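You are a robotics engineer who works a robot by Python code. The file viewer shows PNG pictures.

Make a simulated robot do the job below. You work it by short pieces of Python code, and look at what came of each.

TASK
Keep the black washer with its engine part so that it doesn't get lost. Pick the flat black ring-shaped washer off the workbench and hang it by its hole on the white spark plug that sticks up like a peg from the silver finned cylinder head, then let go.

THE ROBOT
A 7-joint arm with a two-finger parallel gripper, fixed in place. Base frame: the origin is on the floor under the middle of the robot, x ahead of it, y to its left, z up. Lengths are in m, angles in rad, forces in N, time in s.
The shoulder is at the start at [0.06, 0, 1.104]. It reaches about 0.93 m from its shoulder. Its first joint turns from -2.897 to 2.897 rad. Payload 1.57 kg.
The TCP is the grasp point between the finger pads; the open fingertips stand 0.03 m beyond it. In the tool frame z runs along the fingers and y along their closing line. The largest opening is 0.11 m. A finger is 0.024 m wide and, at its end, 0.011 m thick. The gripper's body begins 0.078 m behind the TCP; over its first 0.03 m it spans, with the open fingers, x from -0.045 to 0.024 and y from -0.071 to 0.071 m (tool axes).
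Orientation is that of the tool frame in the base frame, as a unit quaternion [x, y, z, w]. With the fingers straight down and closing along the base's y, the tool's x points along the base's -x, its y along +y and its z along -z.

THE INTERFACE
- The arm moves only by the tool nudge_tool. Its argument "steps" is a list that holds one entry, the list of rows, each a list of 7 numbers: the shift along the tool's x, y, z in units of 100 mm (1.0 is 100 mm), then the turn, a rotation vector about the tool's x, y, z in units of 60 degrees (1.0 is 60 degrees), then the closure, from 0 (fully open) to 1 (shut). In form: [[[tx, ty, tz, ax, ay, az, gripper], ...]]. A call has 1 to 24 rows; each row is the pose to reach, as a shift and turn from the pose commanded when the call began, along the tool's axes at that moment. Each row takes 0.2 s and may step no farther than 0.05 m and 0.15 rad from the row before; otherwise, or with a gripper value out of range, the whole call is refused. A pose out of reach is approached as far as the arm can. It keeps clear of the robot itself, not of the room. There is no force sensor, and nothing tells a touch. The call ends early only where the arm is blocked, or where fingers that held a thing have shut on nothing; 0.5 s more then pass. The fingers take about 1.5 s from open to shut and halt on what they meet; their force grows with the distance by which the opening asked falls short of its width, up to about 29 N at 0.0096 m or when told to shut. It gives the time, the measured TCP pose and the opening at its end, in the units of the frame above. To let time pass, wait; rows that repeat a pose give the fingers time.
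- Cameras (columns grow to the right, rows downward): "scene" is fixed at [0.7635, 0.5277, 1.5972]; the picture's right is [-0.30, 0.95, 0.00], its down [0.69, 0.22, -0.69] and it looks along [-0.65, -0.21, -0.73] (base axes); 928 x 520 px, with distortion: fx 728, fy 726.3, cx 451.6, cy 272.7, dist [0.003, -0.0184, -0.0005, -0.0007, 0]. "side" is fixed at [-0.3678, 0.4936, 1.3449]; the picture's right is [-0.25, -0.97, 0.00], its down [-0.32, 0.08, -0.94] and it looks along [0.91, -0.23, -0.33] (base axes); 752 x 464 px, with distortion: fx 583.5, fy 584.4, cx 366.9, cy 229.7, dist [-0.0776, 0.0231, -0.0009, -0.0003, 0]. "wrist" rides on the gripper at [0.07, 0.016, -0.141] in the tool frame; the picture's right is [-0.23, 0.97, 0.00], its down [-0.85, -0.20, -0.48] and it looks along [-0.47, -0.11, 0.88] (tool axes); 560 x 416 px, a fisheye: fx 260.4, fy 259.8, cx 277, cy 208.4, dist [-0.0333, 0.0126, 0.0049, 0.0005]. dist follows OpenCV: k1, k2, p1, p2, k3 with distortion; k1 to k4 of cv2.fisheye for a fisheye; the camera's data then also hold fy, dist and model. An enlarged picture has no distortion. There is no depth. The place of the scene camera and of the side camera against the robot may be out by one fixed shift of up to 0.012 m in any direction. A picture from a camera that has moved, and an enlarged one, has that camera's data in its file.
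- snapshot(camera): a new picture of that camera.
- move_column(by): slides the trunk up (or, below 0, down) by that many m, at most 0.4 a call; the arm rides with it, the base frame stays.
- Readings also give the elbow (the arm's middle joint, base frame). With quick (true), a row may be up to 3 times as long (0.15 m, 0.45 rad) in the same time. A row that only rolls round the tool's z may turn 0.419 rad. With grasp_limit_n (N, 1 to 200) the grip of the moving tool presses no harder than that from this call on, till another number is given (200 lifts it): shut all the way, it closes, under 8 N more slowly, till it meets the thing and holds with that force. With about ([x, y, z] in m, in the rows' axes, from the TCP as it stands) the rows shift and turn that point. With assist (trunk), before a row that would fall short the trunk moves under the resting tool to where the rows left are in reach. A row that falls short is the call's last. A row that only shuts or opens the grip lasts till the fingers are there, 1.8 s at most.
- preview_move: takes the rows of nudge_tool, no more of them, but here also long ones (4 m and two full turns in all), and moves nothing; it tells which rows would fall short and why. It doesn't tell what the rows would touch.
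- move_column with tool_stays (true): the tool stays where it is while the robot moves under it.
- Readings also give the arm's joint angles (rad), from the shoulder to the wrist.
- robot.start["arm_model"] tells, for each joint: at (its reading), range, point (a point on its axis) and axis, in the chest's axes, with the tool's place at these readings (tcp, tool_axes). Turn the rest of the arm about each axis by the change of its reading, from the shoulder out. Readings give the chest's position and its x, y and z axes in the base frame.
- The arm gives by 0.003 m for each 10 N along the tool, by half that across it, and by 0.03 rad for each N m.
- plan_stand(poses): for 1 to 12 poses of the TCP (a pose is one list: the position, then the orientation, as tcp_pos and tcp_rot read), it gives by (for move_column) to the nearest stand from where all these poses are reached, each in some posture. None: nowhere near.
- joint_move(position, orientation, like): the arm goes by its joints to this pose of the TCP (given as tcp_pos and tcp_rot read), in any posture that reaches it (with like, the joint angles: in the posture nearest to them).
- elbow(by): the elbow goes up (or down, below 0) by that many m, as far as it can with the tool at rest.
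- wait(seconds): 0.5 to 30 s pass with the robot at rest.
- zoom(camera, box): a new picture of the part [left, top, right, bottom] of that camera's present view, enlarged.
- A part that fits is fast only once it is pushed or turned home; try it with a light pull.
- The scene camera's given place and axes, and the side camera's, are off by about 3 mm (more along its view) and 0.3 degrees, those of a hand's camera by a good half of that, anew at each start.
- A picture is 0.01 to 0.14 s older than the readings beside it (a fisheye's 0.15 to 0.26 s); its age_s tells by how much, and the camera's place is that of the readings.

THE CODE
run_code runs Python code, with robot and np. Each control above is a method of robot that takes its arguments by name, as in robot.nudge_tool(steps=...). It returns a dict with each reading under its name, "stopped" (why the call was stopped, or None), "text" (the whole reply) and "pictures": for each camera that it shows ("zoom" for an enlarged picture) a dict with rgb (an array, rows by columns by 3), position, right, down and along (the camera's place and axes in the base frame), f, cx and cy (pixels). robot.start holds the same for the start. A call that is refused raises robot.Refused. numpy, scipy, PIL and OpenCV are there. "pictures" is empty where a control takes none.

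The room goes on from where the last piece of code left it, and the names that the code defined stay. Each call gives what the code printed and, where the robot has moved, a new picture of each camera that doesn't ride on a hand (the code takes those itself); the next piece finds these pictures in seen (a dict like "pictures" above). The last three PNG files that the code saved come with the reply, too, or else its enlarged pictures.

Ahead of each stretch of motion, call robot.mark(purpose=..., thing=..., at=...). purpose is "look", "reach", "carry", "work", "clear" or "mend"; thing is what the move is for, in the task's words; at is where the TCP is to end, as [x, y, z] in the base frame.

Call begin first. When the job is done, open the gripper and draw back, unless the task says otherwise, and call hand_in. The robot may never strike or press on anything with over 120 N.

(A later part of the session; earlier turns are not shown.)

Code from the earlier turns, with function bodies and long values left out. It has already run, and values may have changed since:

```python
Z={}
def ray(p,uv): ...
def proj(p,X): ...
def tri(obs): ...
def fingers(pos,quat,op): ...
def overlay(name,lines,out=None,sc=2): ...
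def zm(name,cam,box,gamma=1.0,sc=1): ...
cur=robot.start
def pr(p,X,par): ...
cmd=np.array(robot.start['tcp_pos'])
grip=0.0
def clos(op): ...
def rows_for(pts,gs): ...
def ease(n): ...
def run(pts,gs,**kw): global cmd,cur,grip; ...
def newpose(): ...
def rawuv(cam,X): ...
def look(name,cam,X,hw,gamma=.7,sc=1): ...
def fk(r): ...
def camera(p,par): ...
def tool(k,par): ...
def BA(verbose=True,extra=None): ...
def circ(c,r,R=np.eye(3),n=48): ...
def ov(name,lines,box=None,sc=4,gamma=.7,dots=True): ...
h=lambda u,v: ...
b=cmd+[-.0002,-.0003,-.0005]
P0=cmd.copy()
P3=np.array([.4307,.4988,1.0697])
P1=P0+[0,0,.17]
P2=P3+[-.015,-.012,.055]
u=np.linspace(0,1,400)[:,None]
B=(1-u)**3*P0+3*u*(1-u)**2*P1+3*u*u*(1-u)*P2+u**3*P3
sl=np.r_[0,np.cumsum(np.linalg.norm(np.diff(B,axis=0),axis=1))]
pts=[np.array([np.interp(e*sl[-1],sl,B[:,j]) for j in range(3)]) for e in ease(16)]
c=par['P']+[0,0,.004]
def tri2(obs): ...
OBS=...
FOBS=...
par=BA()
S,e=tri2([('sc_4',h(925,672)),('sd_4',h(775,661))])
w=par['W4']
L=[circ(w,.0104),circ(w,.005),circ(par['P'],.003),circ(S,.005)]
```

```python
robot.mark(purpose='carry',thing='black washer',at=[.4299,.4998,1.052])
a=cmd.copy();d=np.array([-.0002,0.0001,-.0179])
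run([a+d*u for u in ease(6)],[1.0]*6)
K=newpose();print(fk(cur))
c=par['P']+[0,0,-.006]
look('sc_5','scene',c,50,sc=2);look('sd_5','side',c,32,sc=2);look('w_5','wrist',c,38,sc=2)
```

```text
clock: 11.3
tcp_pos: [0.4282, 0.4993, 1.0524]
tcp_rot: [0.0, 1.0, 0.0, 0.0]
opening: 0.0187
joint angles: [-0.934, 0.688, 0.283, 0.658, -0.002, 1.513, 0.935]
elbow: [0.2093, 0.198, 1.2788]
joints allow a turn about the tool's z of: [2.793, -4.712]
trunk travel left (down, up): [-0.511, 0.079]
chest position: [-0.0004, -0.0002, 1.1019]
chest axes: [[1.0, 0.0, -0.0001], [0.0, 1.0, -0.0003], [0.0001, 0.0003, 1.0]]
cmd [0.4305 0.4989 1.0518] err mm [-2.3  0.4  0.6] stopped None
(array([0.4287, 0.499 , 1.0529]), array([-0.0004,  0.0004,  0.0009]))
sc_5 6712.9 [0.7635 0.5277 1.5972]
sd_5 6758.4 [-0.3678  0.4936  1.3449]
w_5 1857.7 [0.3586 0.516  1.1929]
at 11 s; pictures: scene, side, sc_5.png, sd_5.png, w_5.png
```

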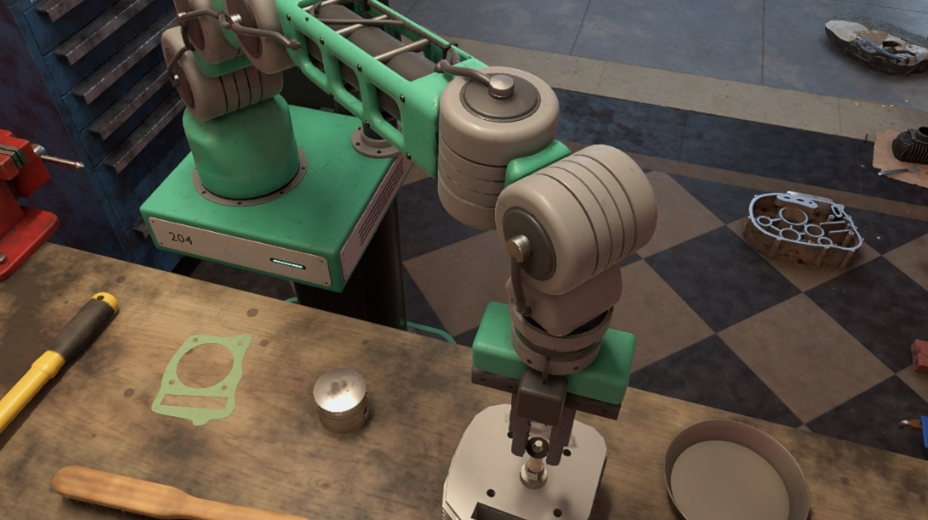

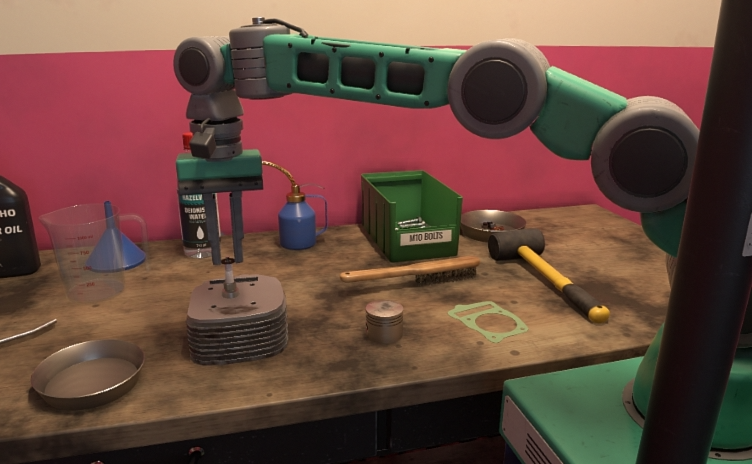

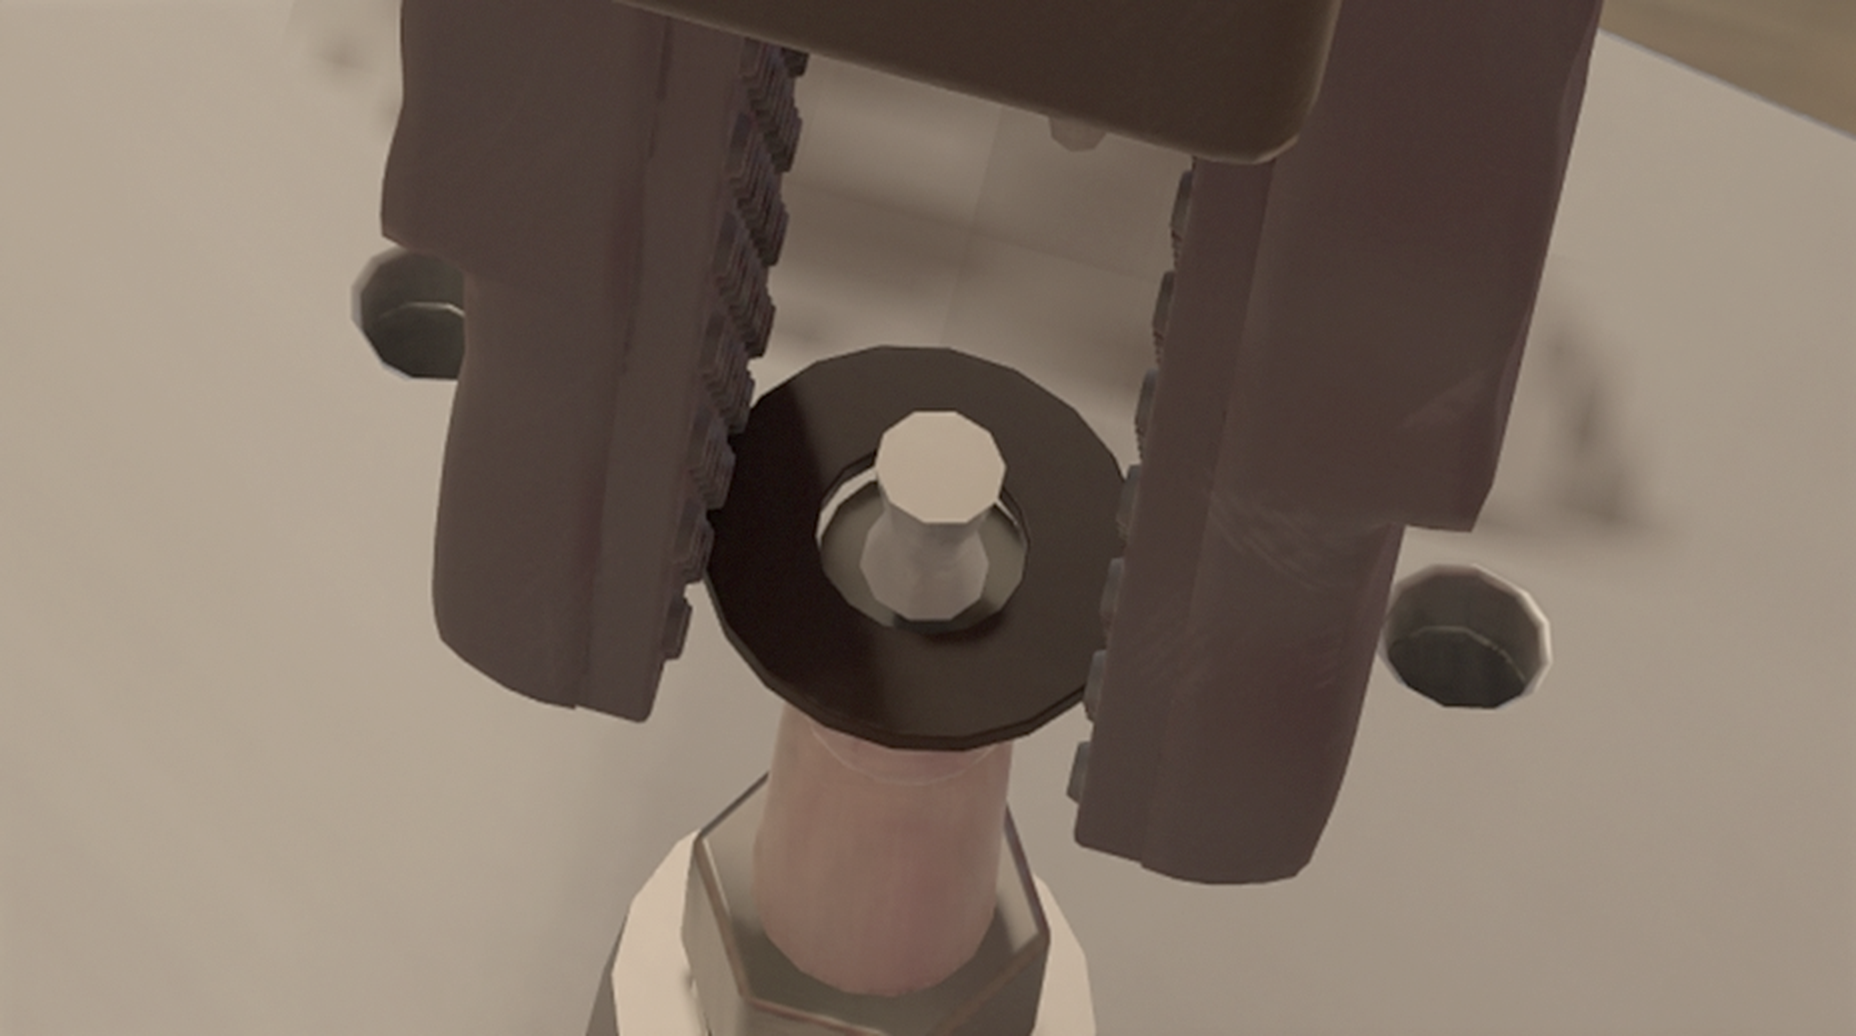

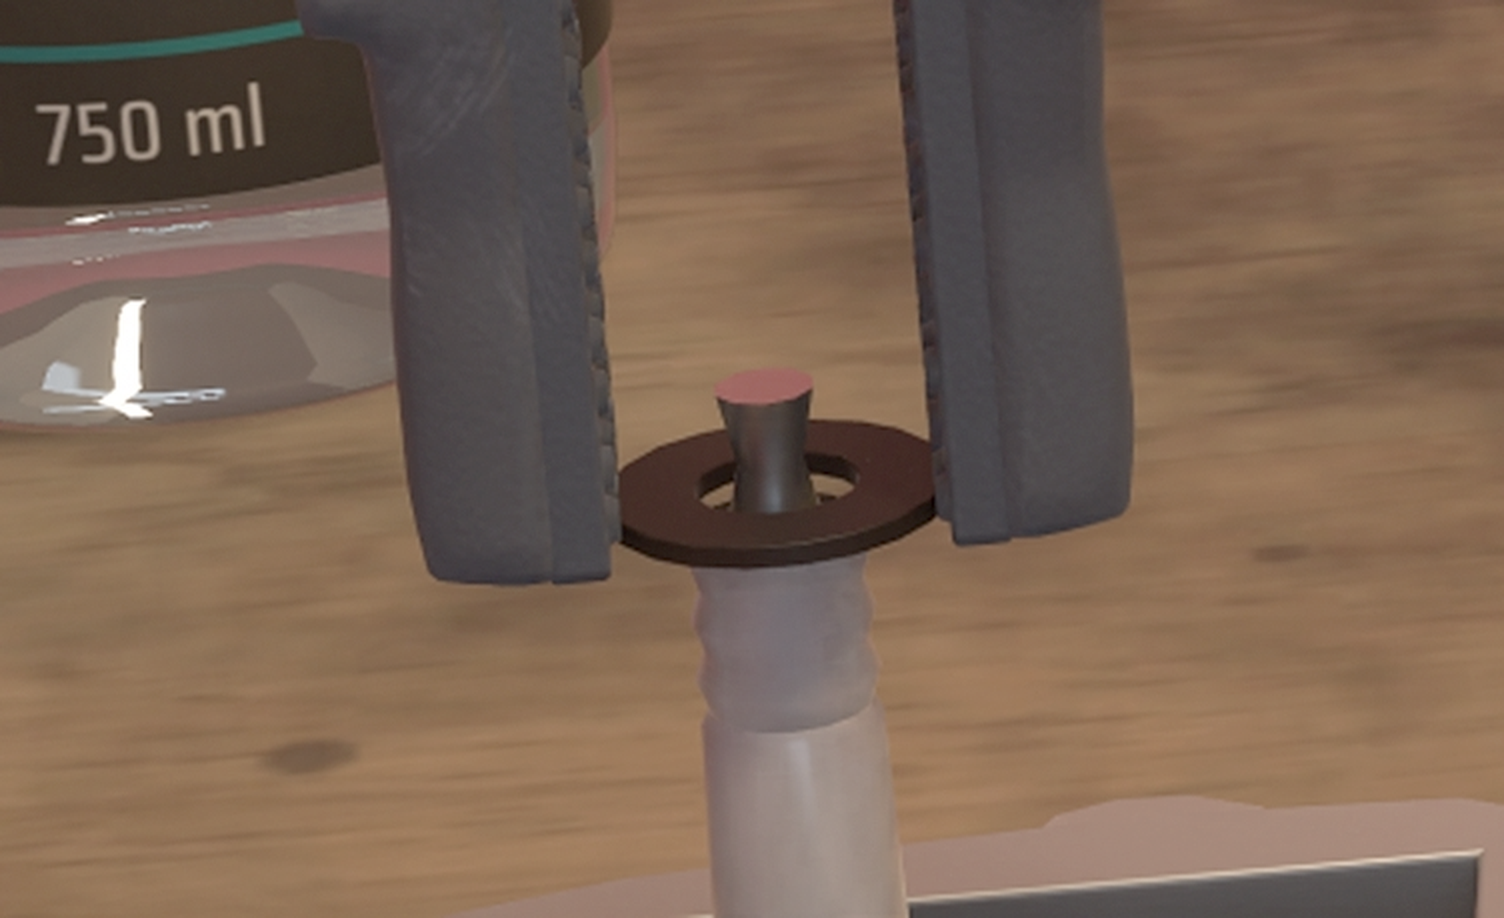

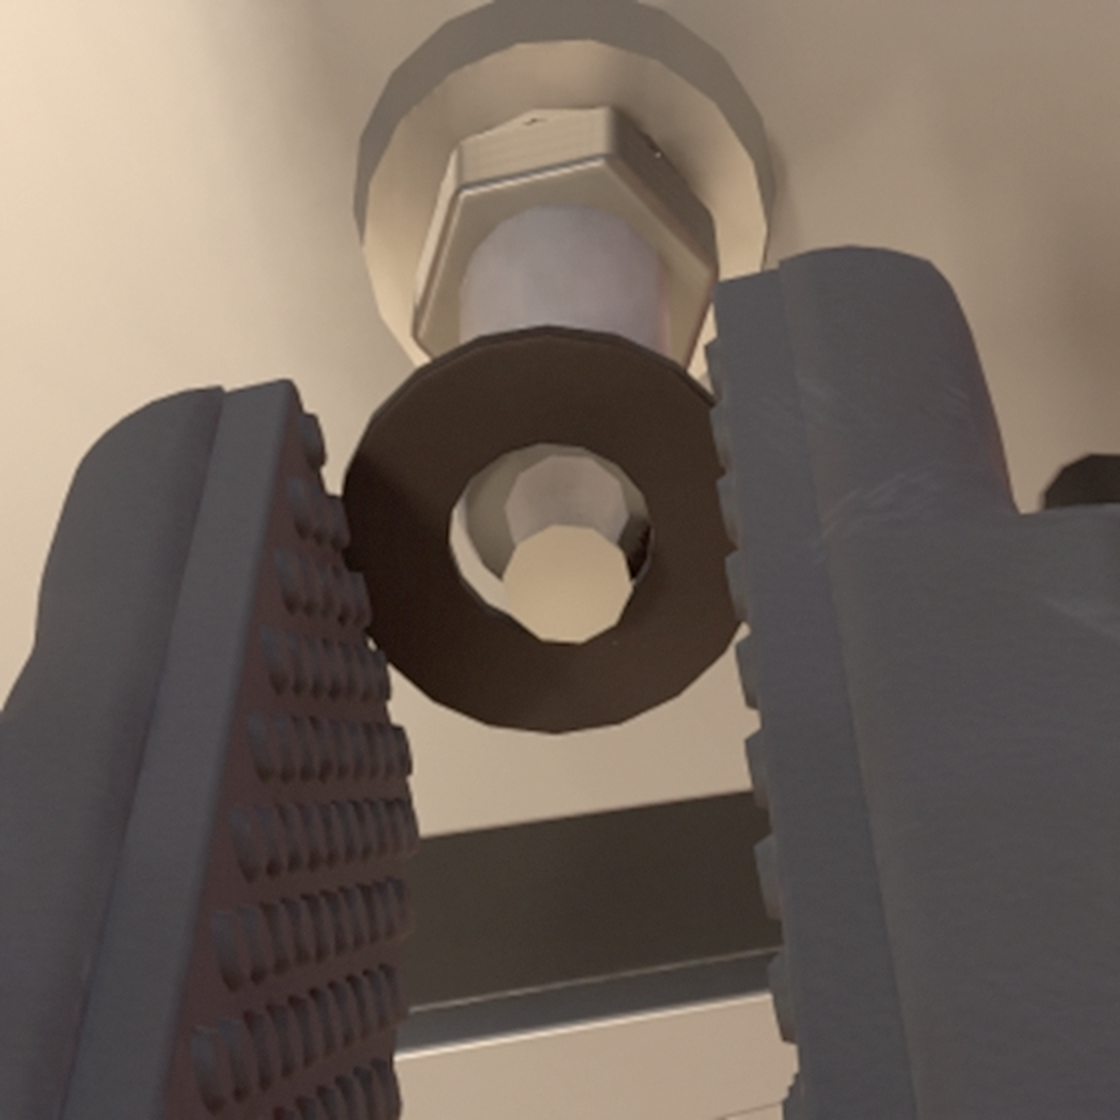

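```python
W5,e=tri2([('sc_5',h(923,540)),('sd_5',h(779,483))]);Pt,e2=tri2([('sc_5',h(940,467)),('sd_5',h(764,387))])
print(W5,e,Pt,e2,(W5-Pt)*1000,(W5-S)*1000)
L=[circ(W5,.0104),circ(W5,.005),circ(Pt,.003),circ(S,.005)]
for n in['sc_5','sd_5']:ov(n,L,sc=3)
```

```text
[0.4289 0.4994 1.0235] [0.03, 0.03] [0.4287 0.4997 1.03  ] [0.06, 0.06] [ 0.1902 -0.3058 -6.4969] [ 0.3753 -0.2718  2.439 ]
sc_5 [320, 142, 600, 398]
sd_5 [272, 153, 504, 306]
at 11 s; pictures: sc_5_o.png, sd_5_o.png
```

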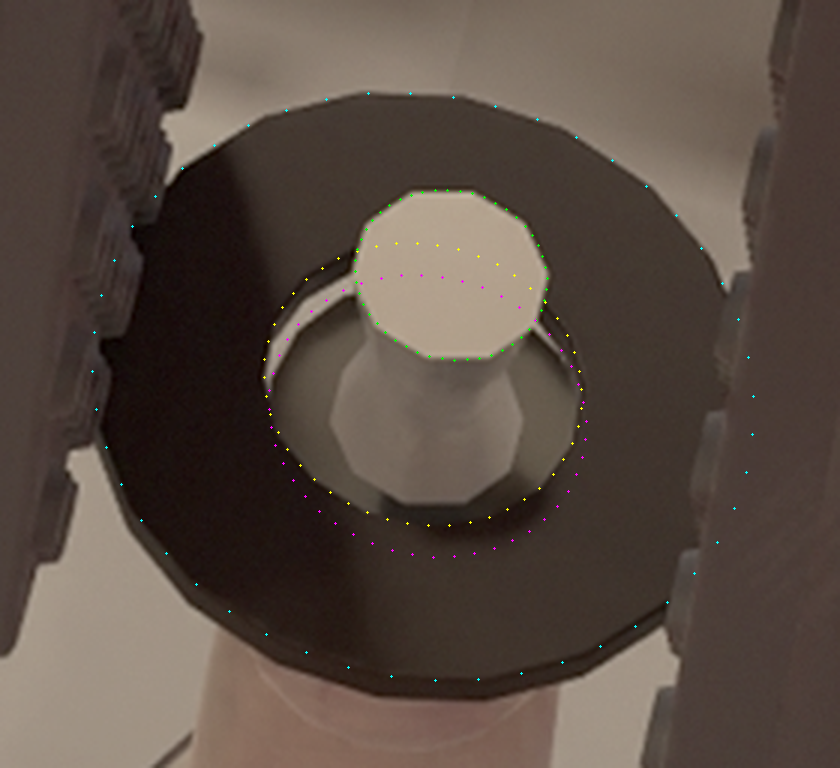

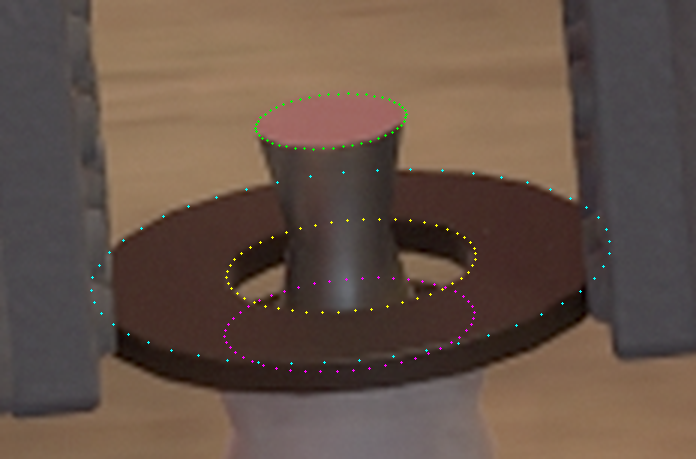

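```python
robot.mark(purpose='carry',thing='black washer',at=[.429,.4996,1.0513])
b=cmd+[-.0001,.0003,-.0011]
run([b],[1.0])
robot.mark(purpose='clear',thing='black washer',at=[.429,.4996,1.0513])
run([b],[clos(.045)])
K=newpose()
c=par['P']+[0,0,-.008]
look('sc_6','scene',c,50);look('sd_6','side',c,32,sc=2);look('w_6','wrist',c,38)
```

```text
clock: 11.8
tcp_pos: [0.4289, 0.4994, 1.0519]
tcp_rot: [0.0, 1.0, 0.0, 0.0]
opening: 0.0187
joint angles: [-0.934, 0.688, 0.284, 0.66, 0.0, 1.51, 0.935]
elbow: [0.2093, 0.198, 1.2788]
joints allow a turn about the tool's z of: [2.793, -4.712]
trunk travel left (down, up): [-0.511, 0.079]
chest position: [-0.0005, -0.0004, 1.1019]
chest axes: [[1.0, 0.0, 0.0], [0.0, 1.0, -0.0002], [0.0, 0.0002, 1.0]]
cmd [0.4304 0.4992 1.0507] err mm [-1.5  0.2  1.2] stopped None
clock: 12.7
tcp_pos: [0.4289, 0.4996, 1.0517]
tcp_rot: [0.0, 1.0, 0.0, 0.0]
opening: 0.0448
joint angles: [-0.934, 0.688, 0.284, 0.66, 0.0, 1.51, 0.934]
elbow: [0.2072, 0.2002, 1.2817]
joints allow a turn about the tool's z of: [2.793, -4.712]
trunk travel left (down, up): [-0.511, 0.079]
chest position: [-0.0005, -0.0004, 1.1019]
chest axes: [[1.0, 0.0, 0.0], [0.0, 1.0, -0.0002], [0.0, 0.0002, 1.0]]
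cmd [0.4304 0.4992 1.0507] err mm [-1.5  0.4  1. ] stopped None
sc_6 6712.9 [0.7635 0.5277 1.5972]
sd_6 6758.4 [-0.3678  0.4936  1.3449]
w_6 1857.7 [0.3589 0.5166 1.1921]
at 13 s; pictures: scene, side, sc_6.png, sd_6.png, w_6.png
```

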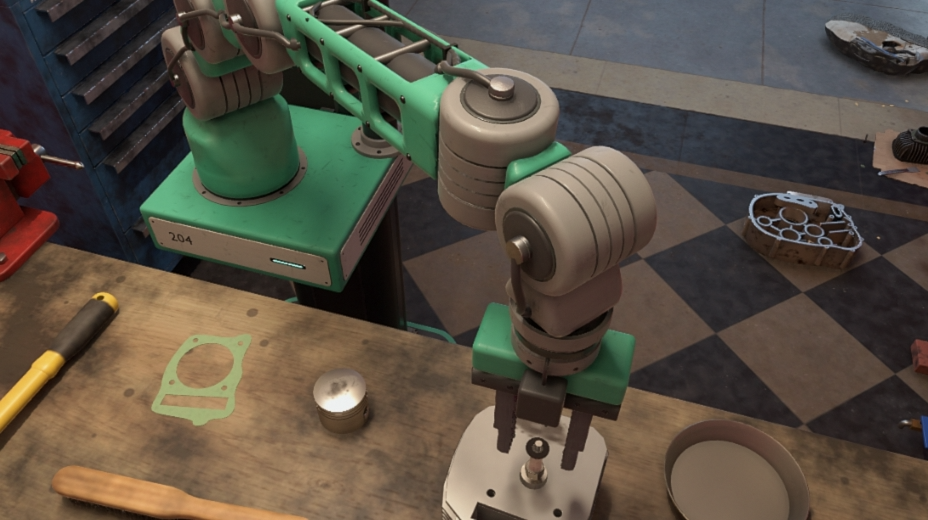

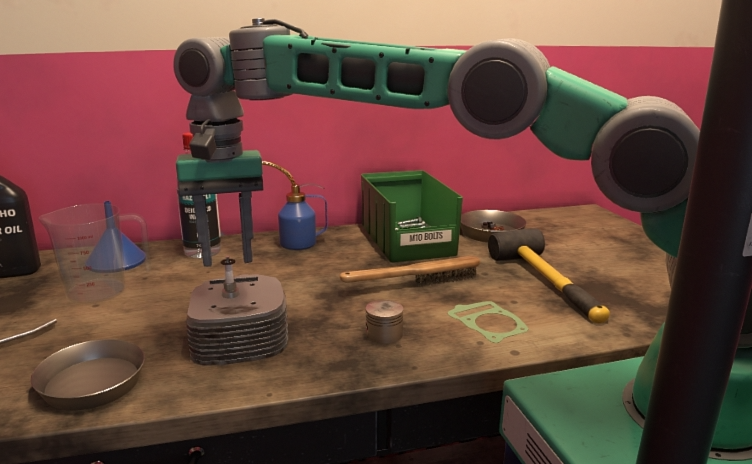

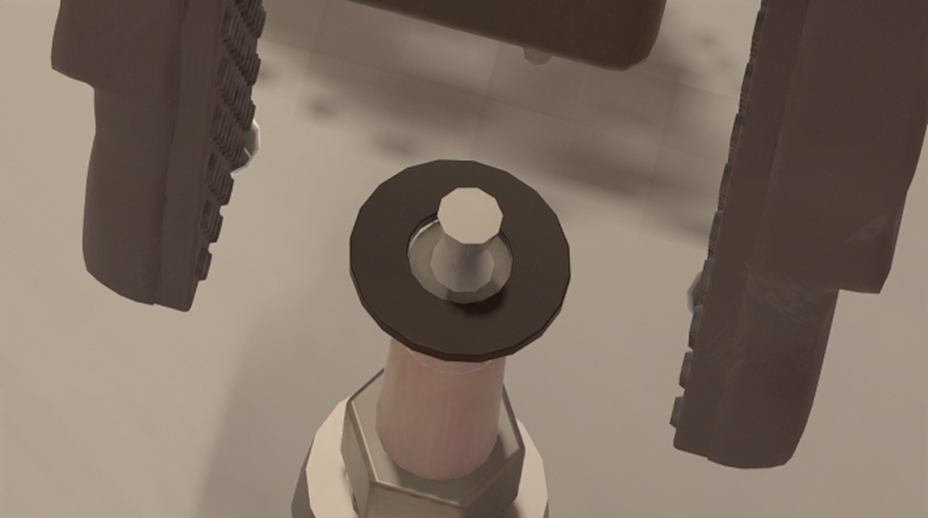

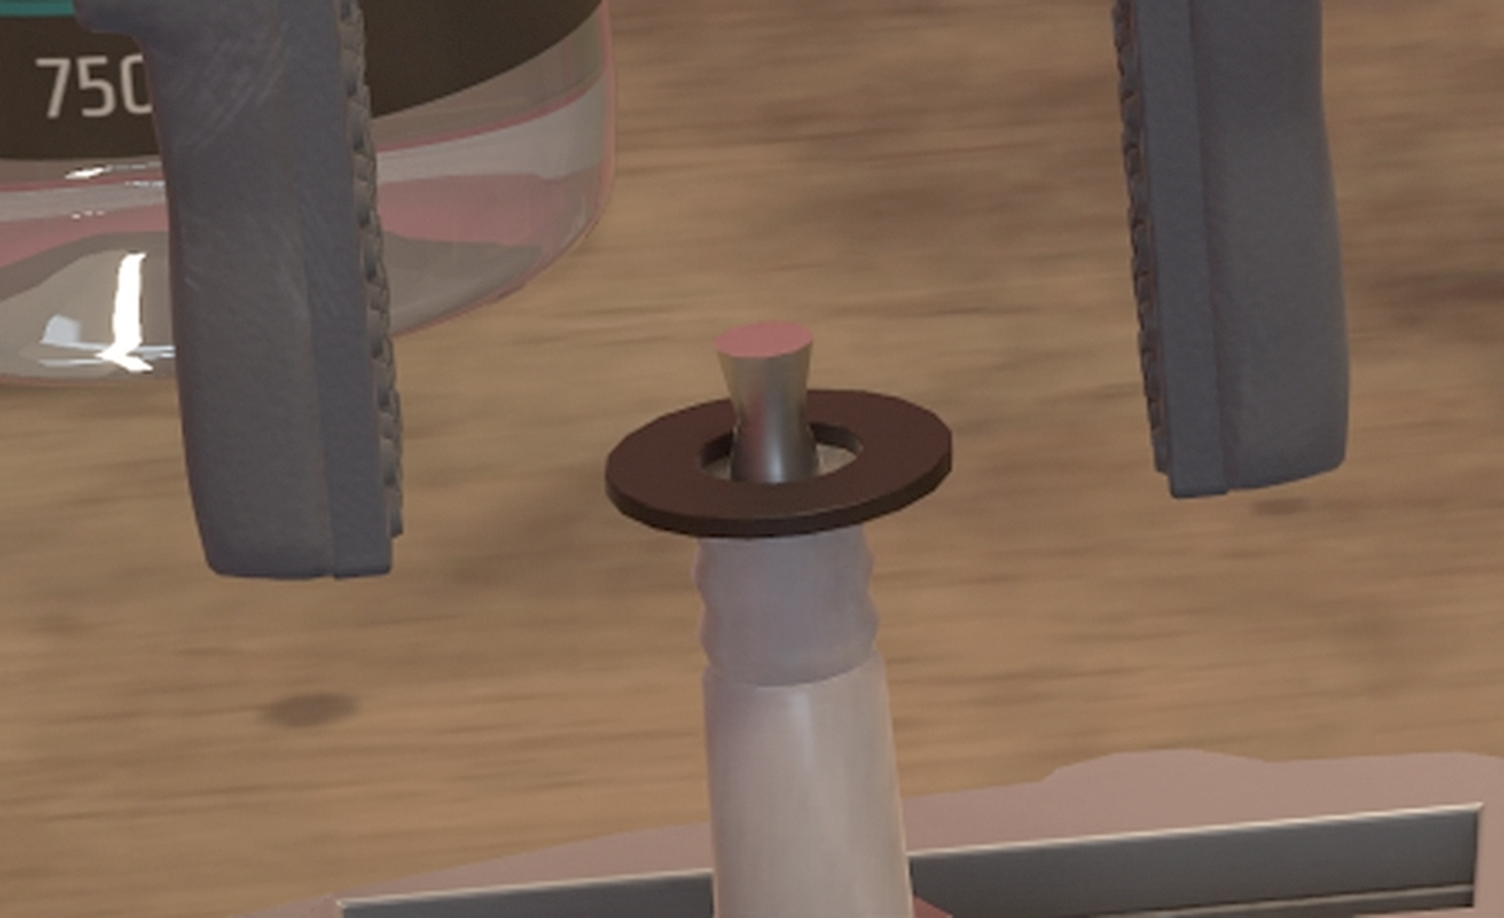

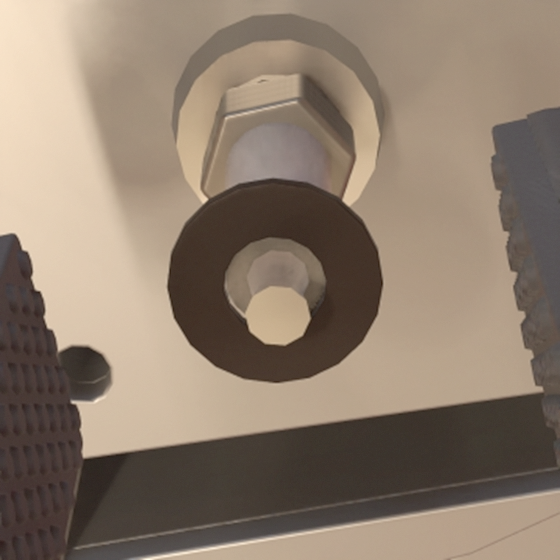

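```python
a=cmd.copy();d=np.array([-.04,-.03,.12])
robot.mark(purpose='clear',thing='black washer',at=(np.array(cur['tcp_pos'])+d).tolist())
s=ease(8);g0=grip
run([a+d*[u*u,u*u,u] for u in s],[g0*max(0,1-(i+1)/6) for i in range(8)])
K=newpose()
look('sc_7','scene',c,50);look('sd_7','side',c,32)
```

```text
clock: 14.8
tcp_pos: [0.3895, 0.4683, 1.1697]
tcp_rot: [0.001, 1.0, -0.001, 0.0]
opening: 0.1098
joint angles: [-0.956, 0.522, 0.218, 0.712, -0.014, 1.693, 0.972]
elbow: [0.1823, 0.1715, 1.3316]
joints allow a turn about the tool's z of: [2.094, -4.014]
trunk travel left (down, up): [-0.511, 0.079]
chest position: [0.0014, 0.0002, 1.1049]
chest axes: [[1.0, 0.0, -0.0001], [0.0, 1.0, -0.0002], [0.0001, 0.0002, 1.0]]
cmd [0.3904 0.4692 1.1707] err mm [-0.9 -0.9 -1. ] stopped None
sc_7 6712.9 [0.7635 0.5277 1.5972]
sd_7 6758.4 [-0.3678  0.4936  1.3449]
at 15 s; pictures: scene, side, sc_7.png, sd_7.png
```

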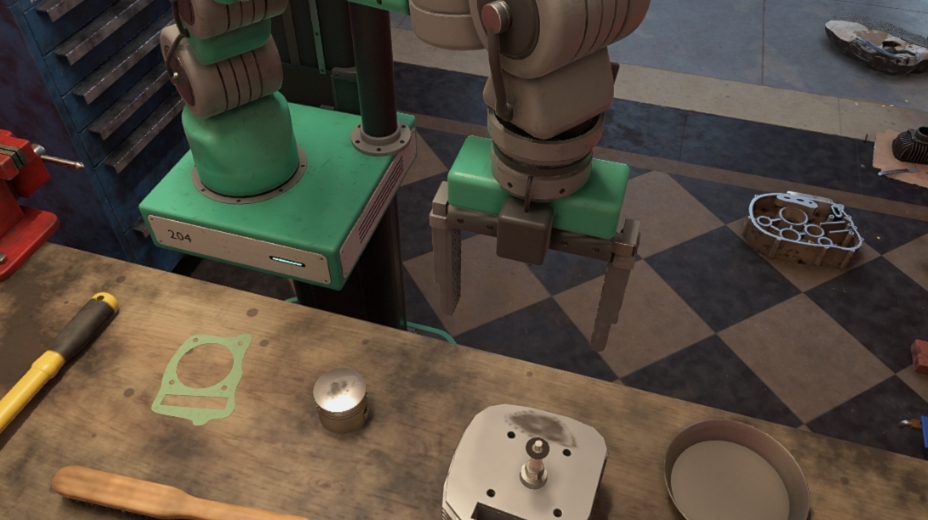

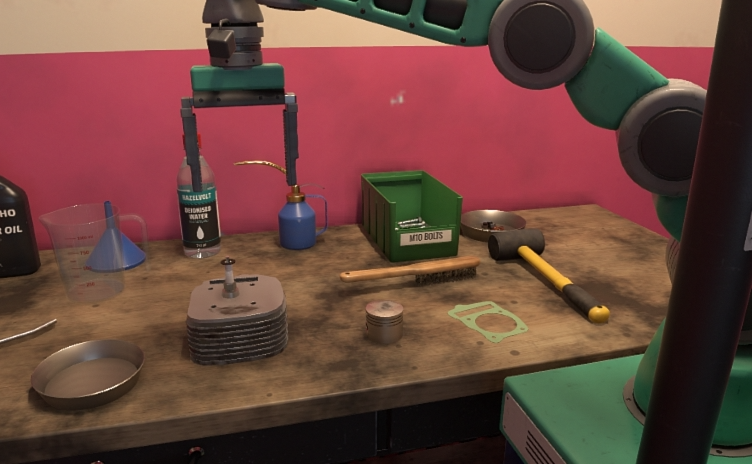

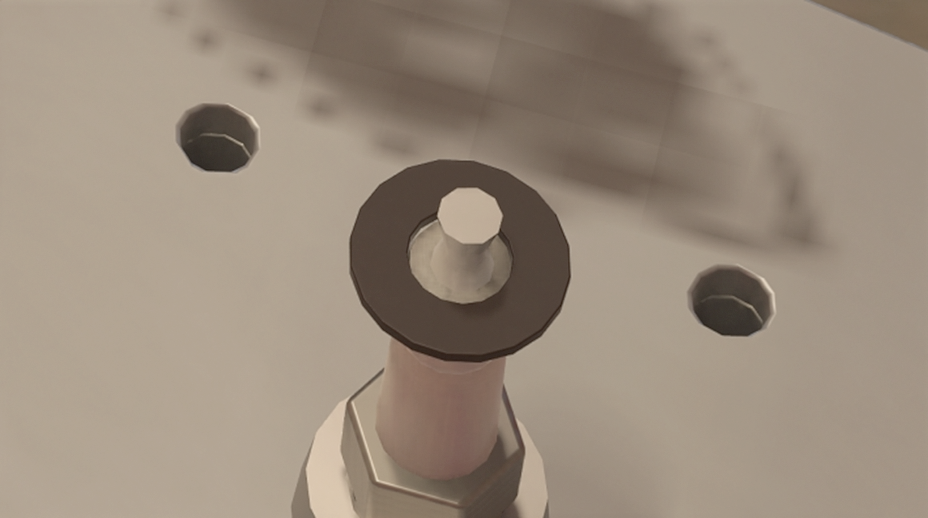

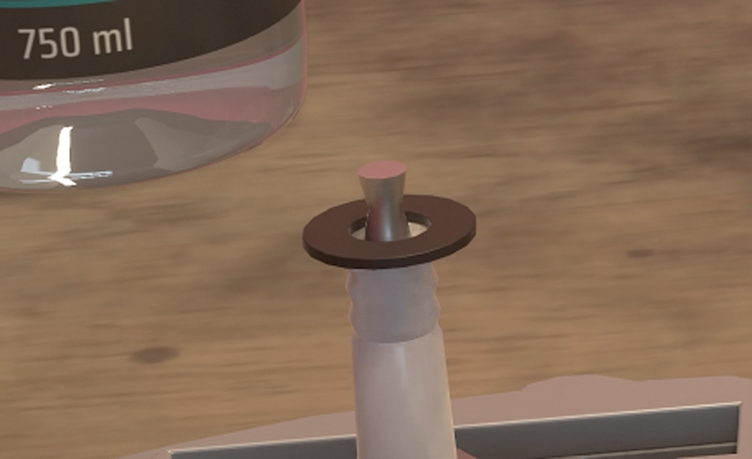

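Request:
hand_in()

```text
Handed in.
```

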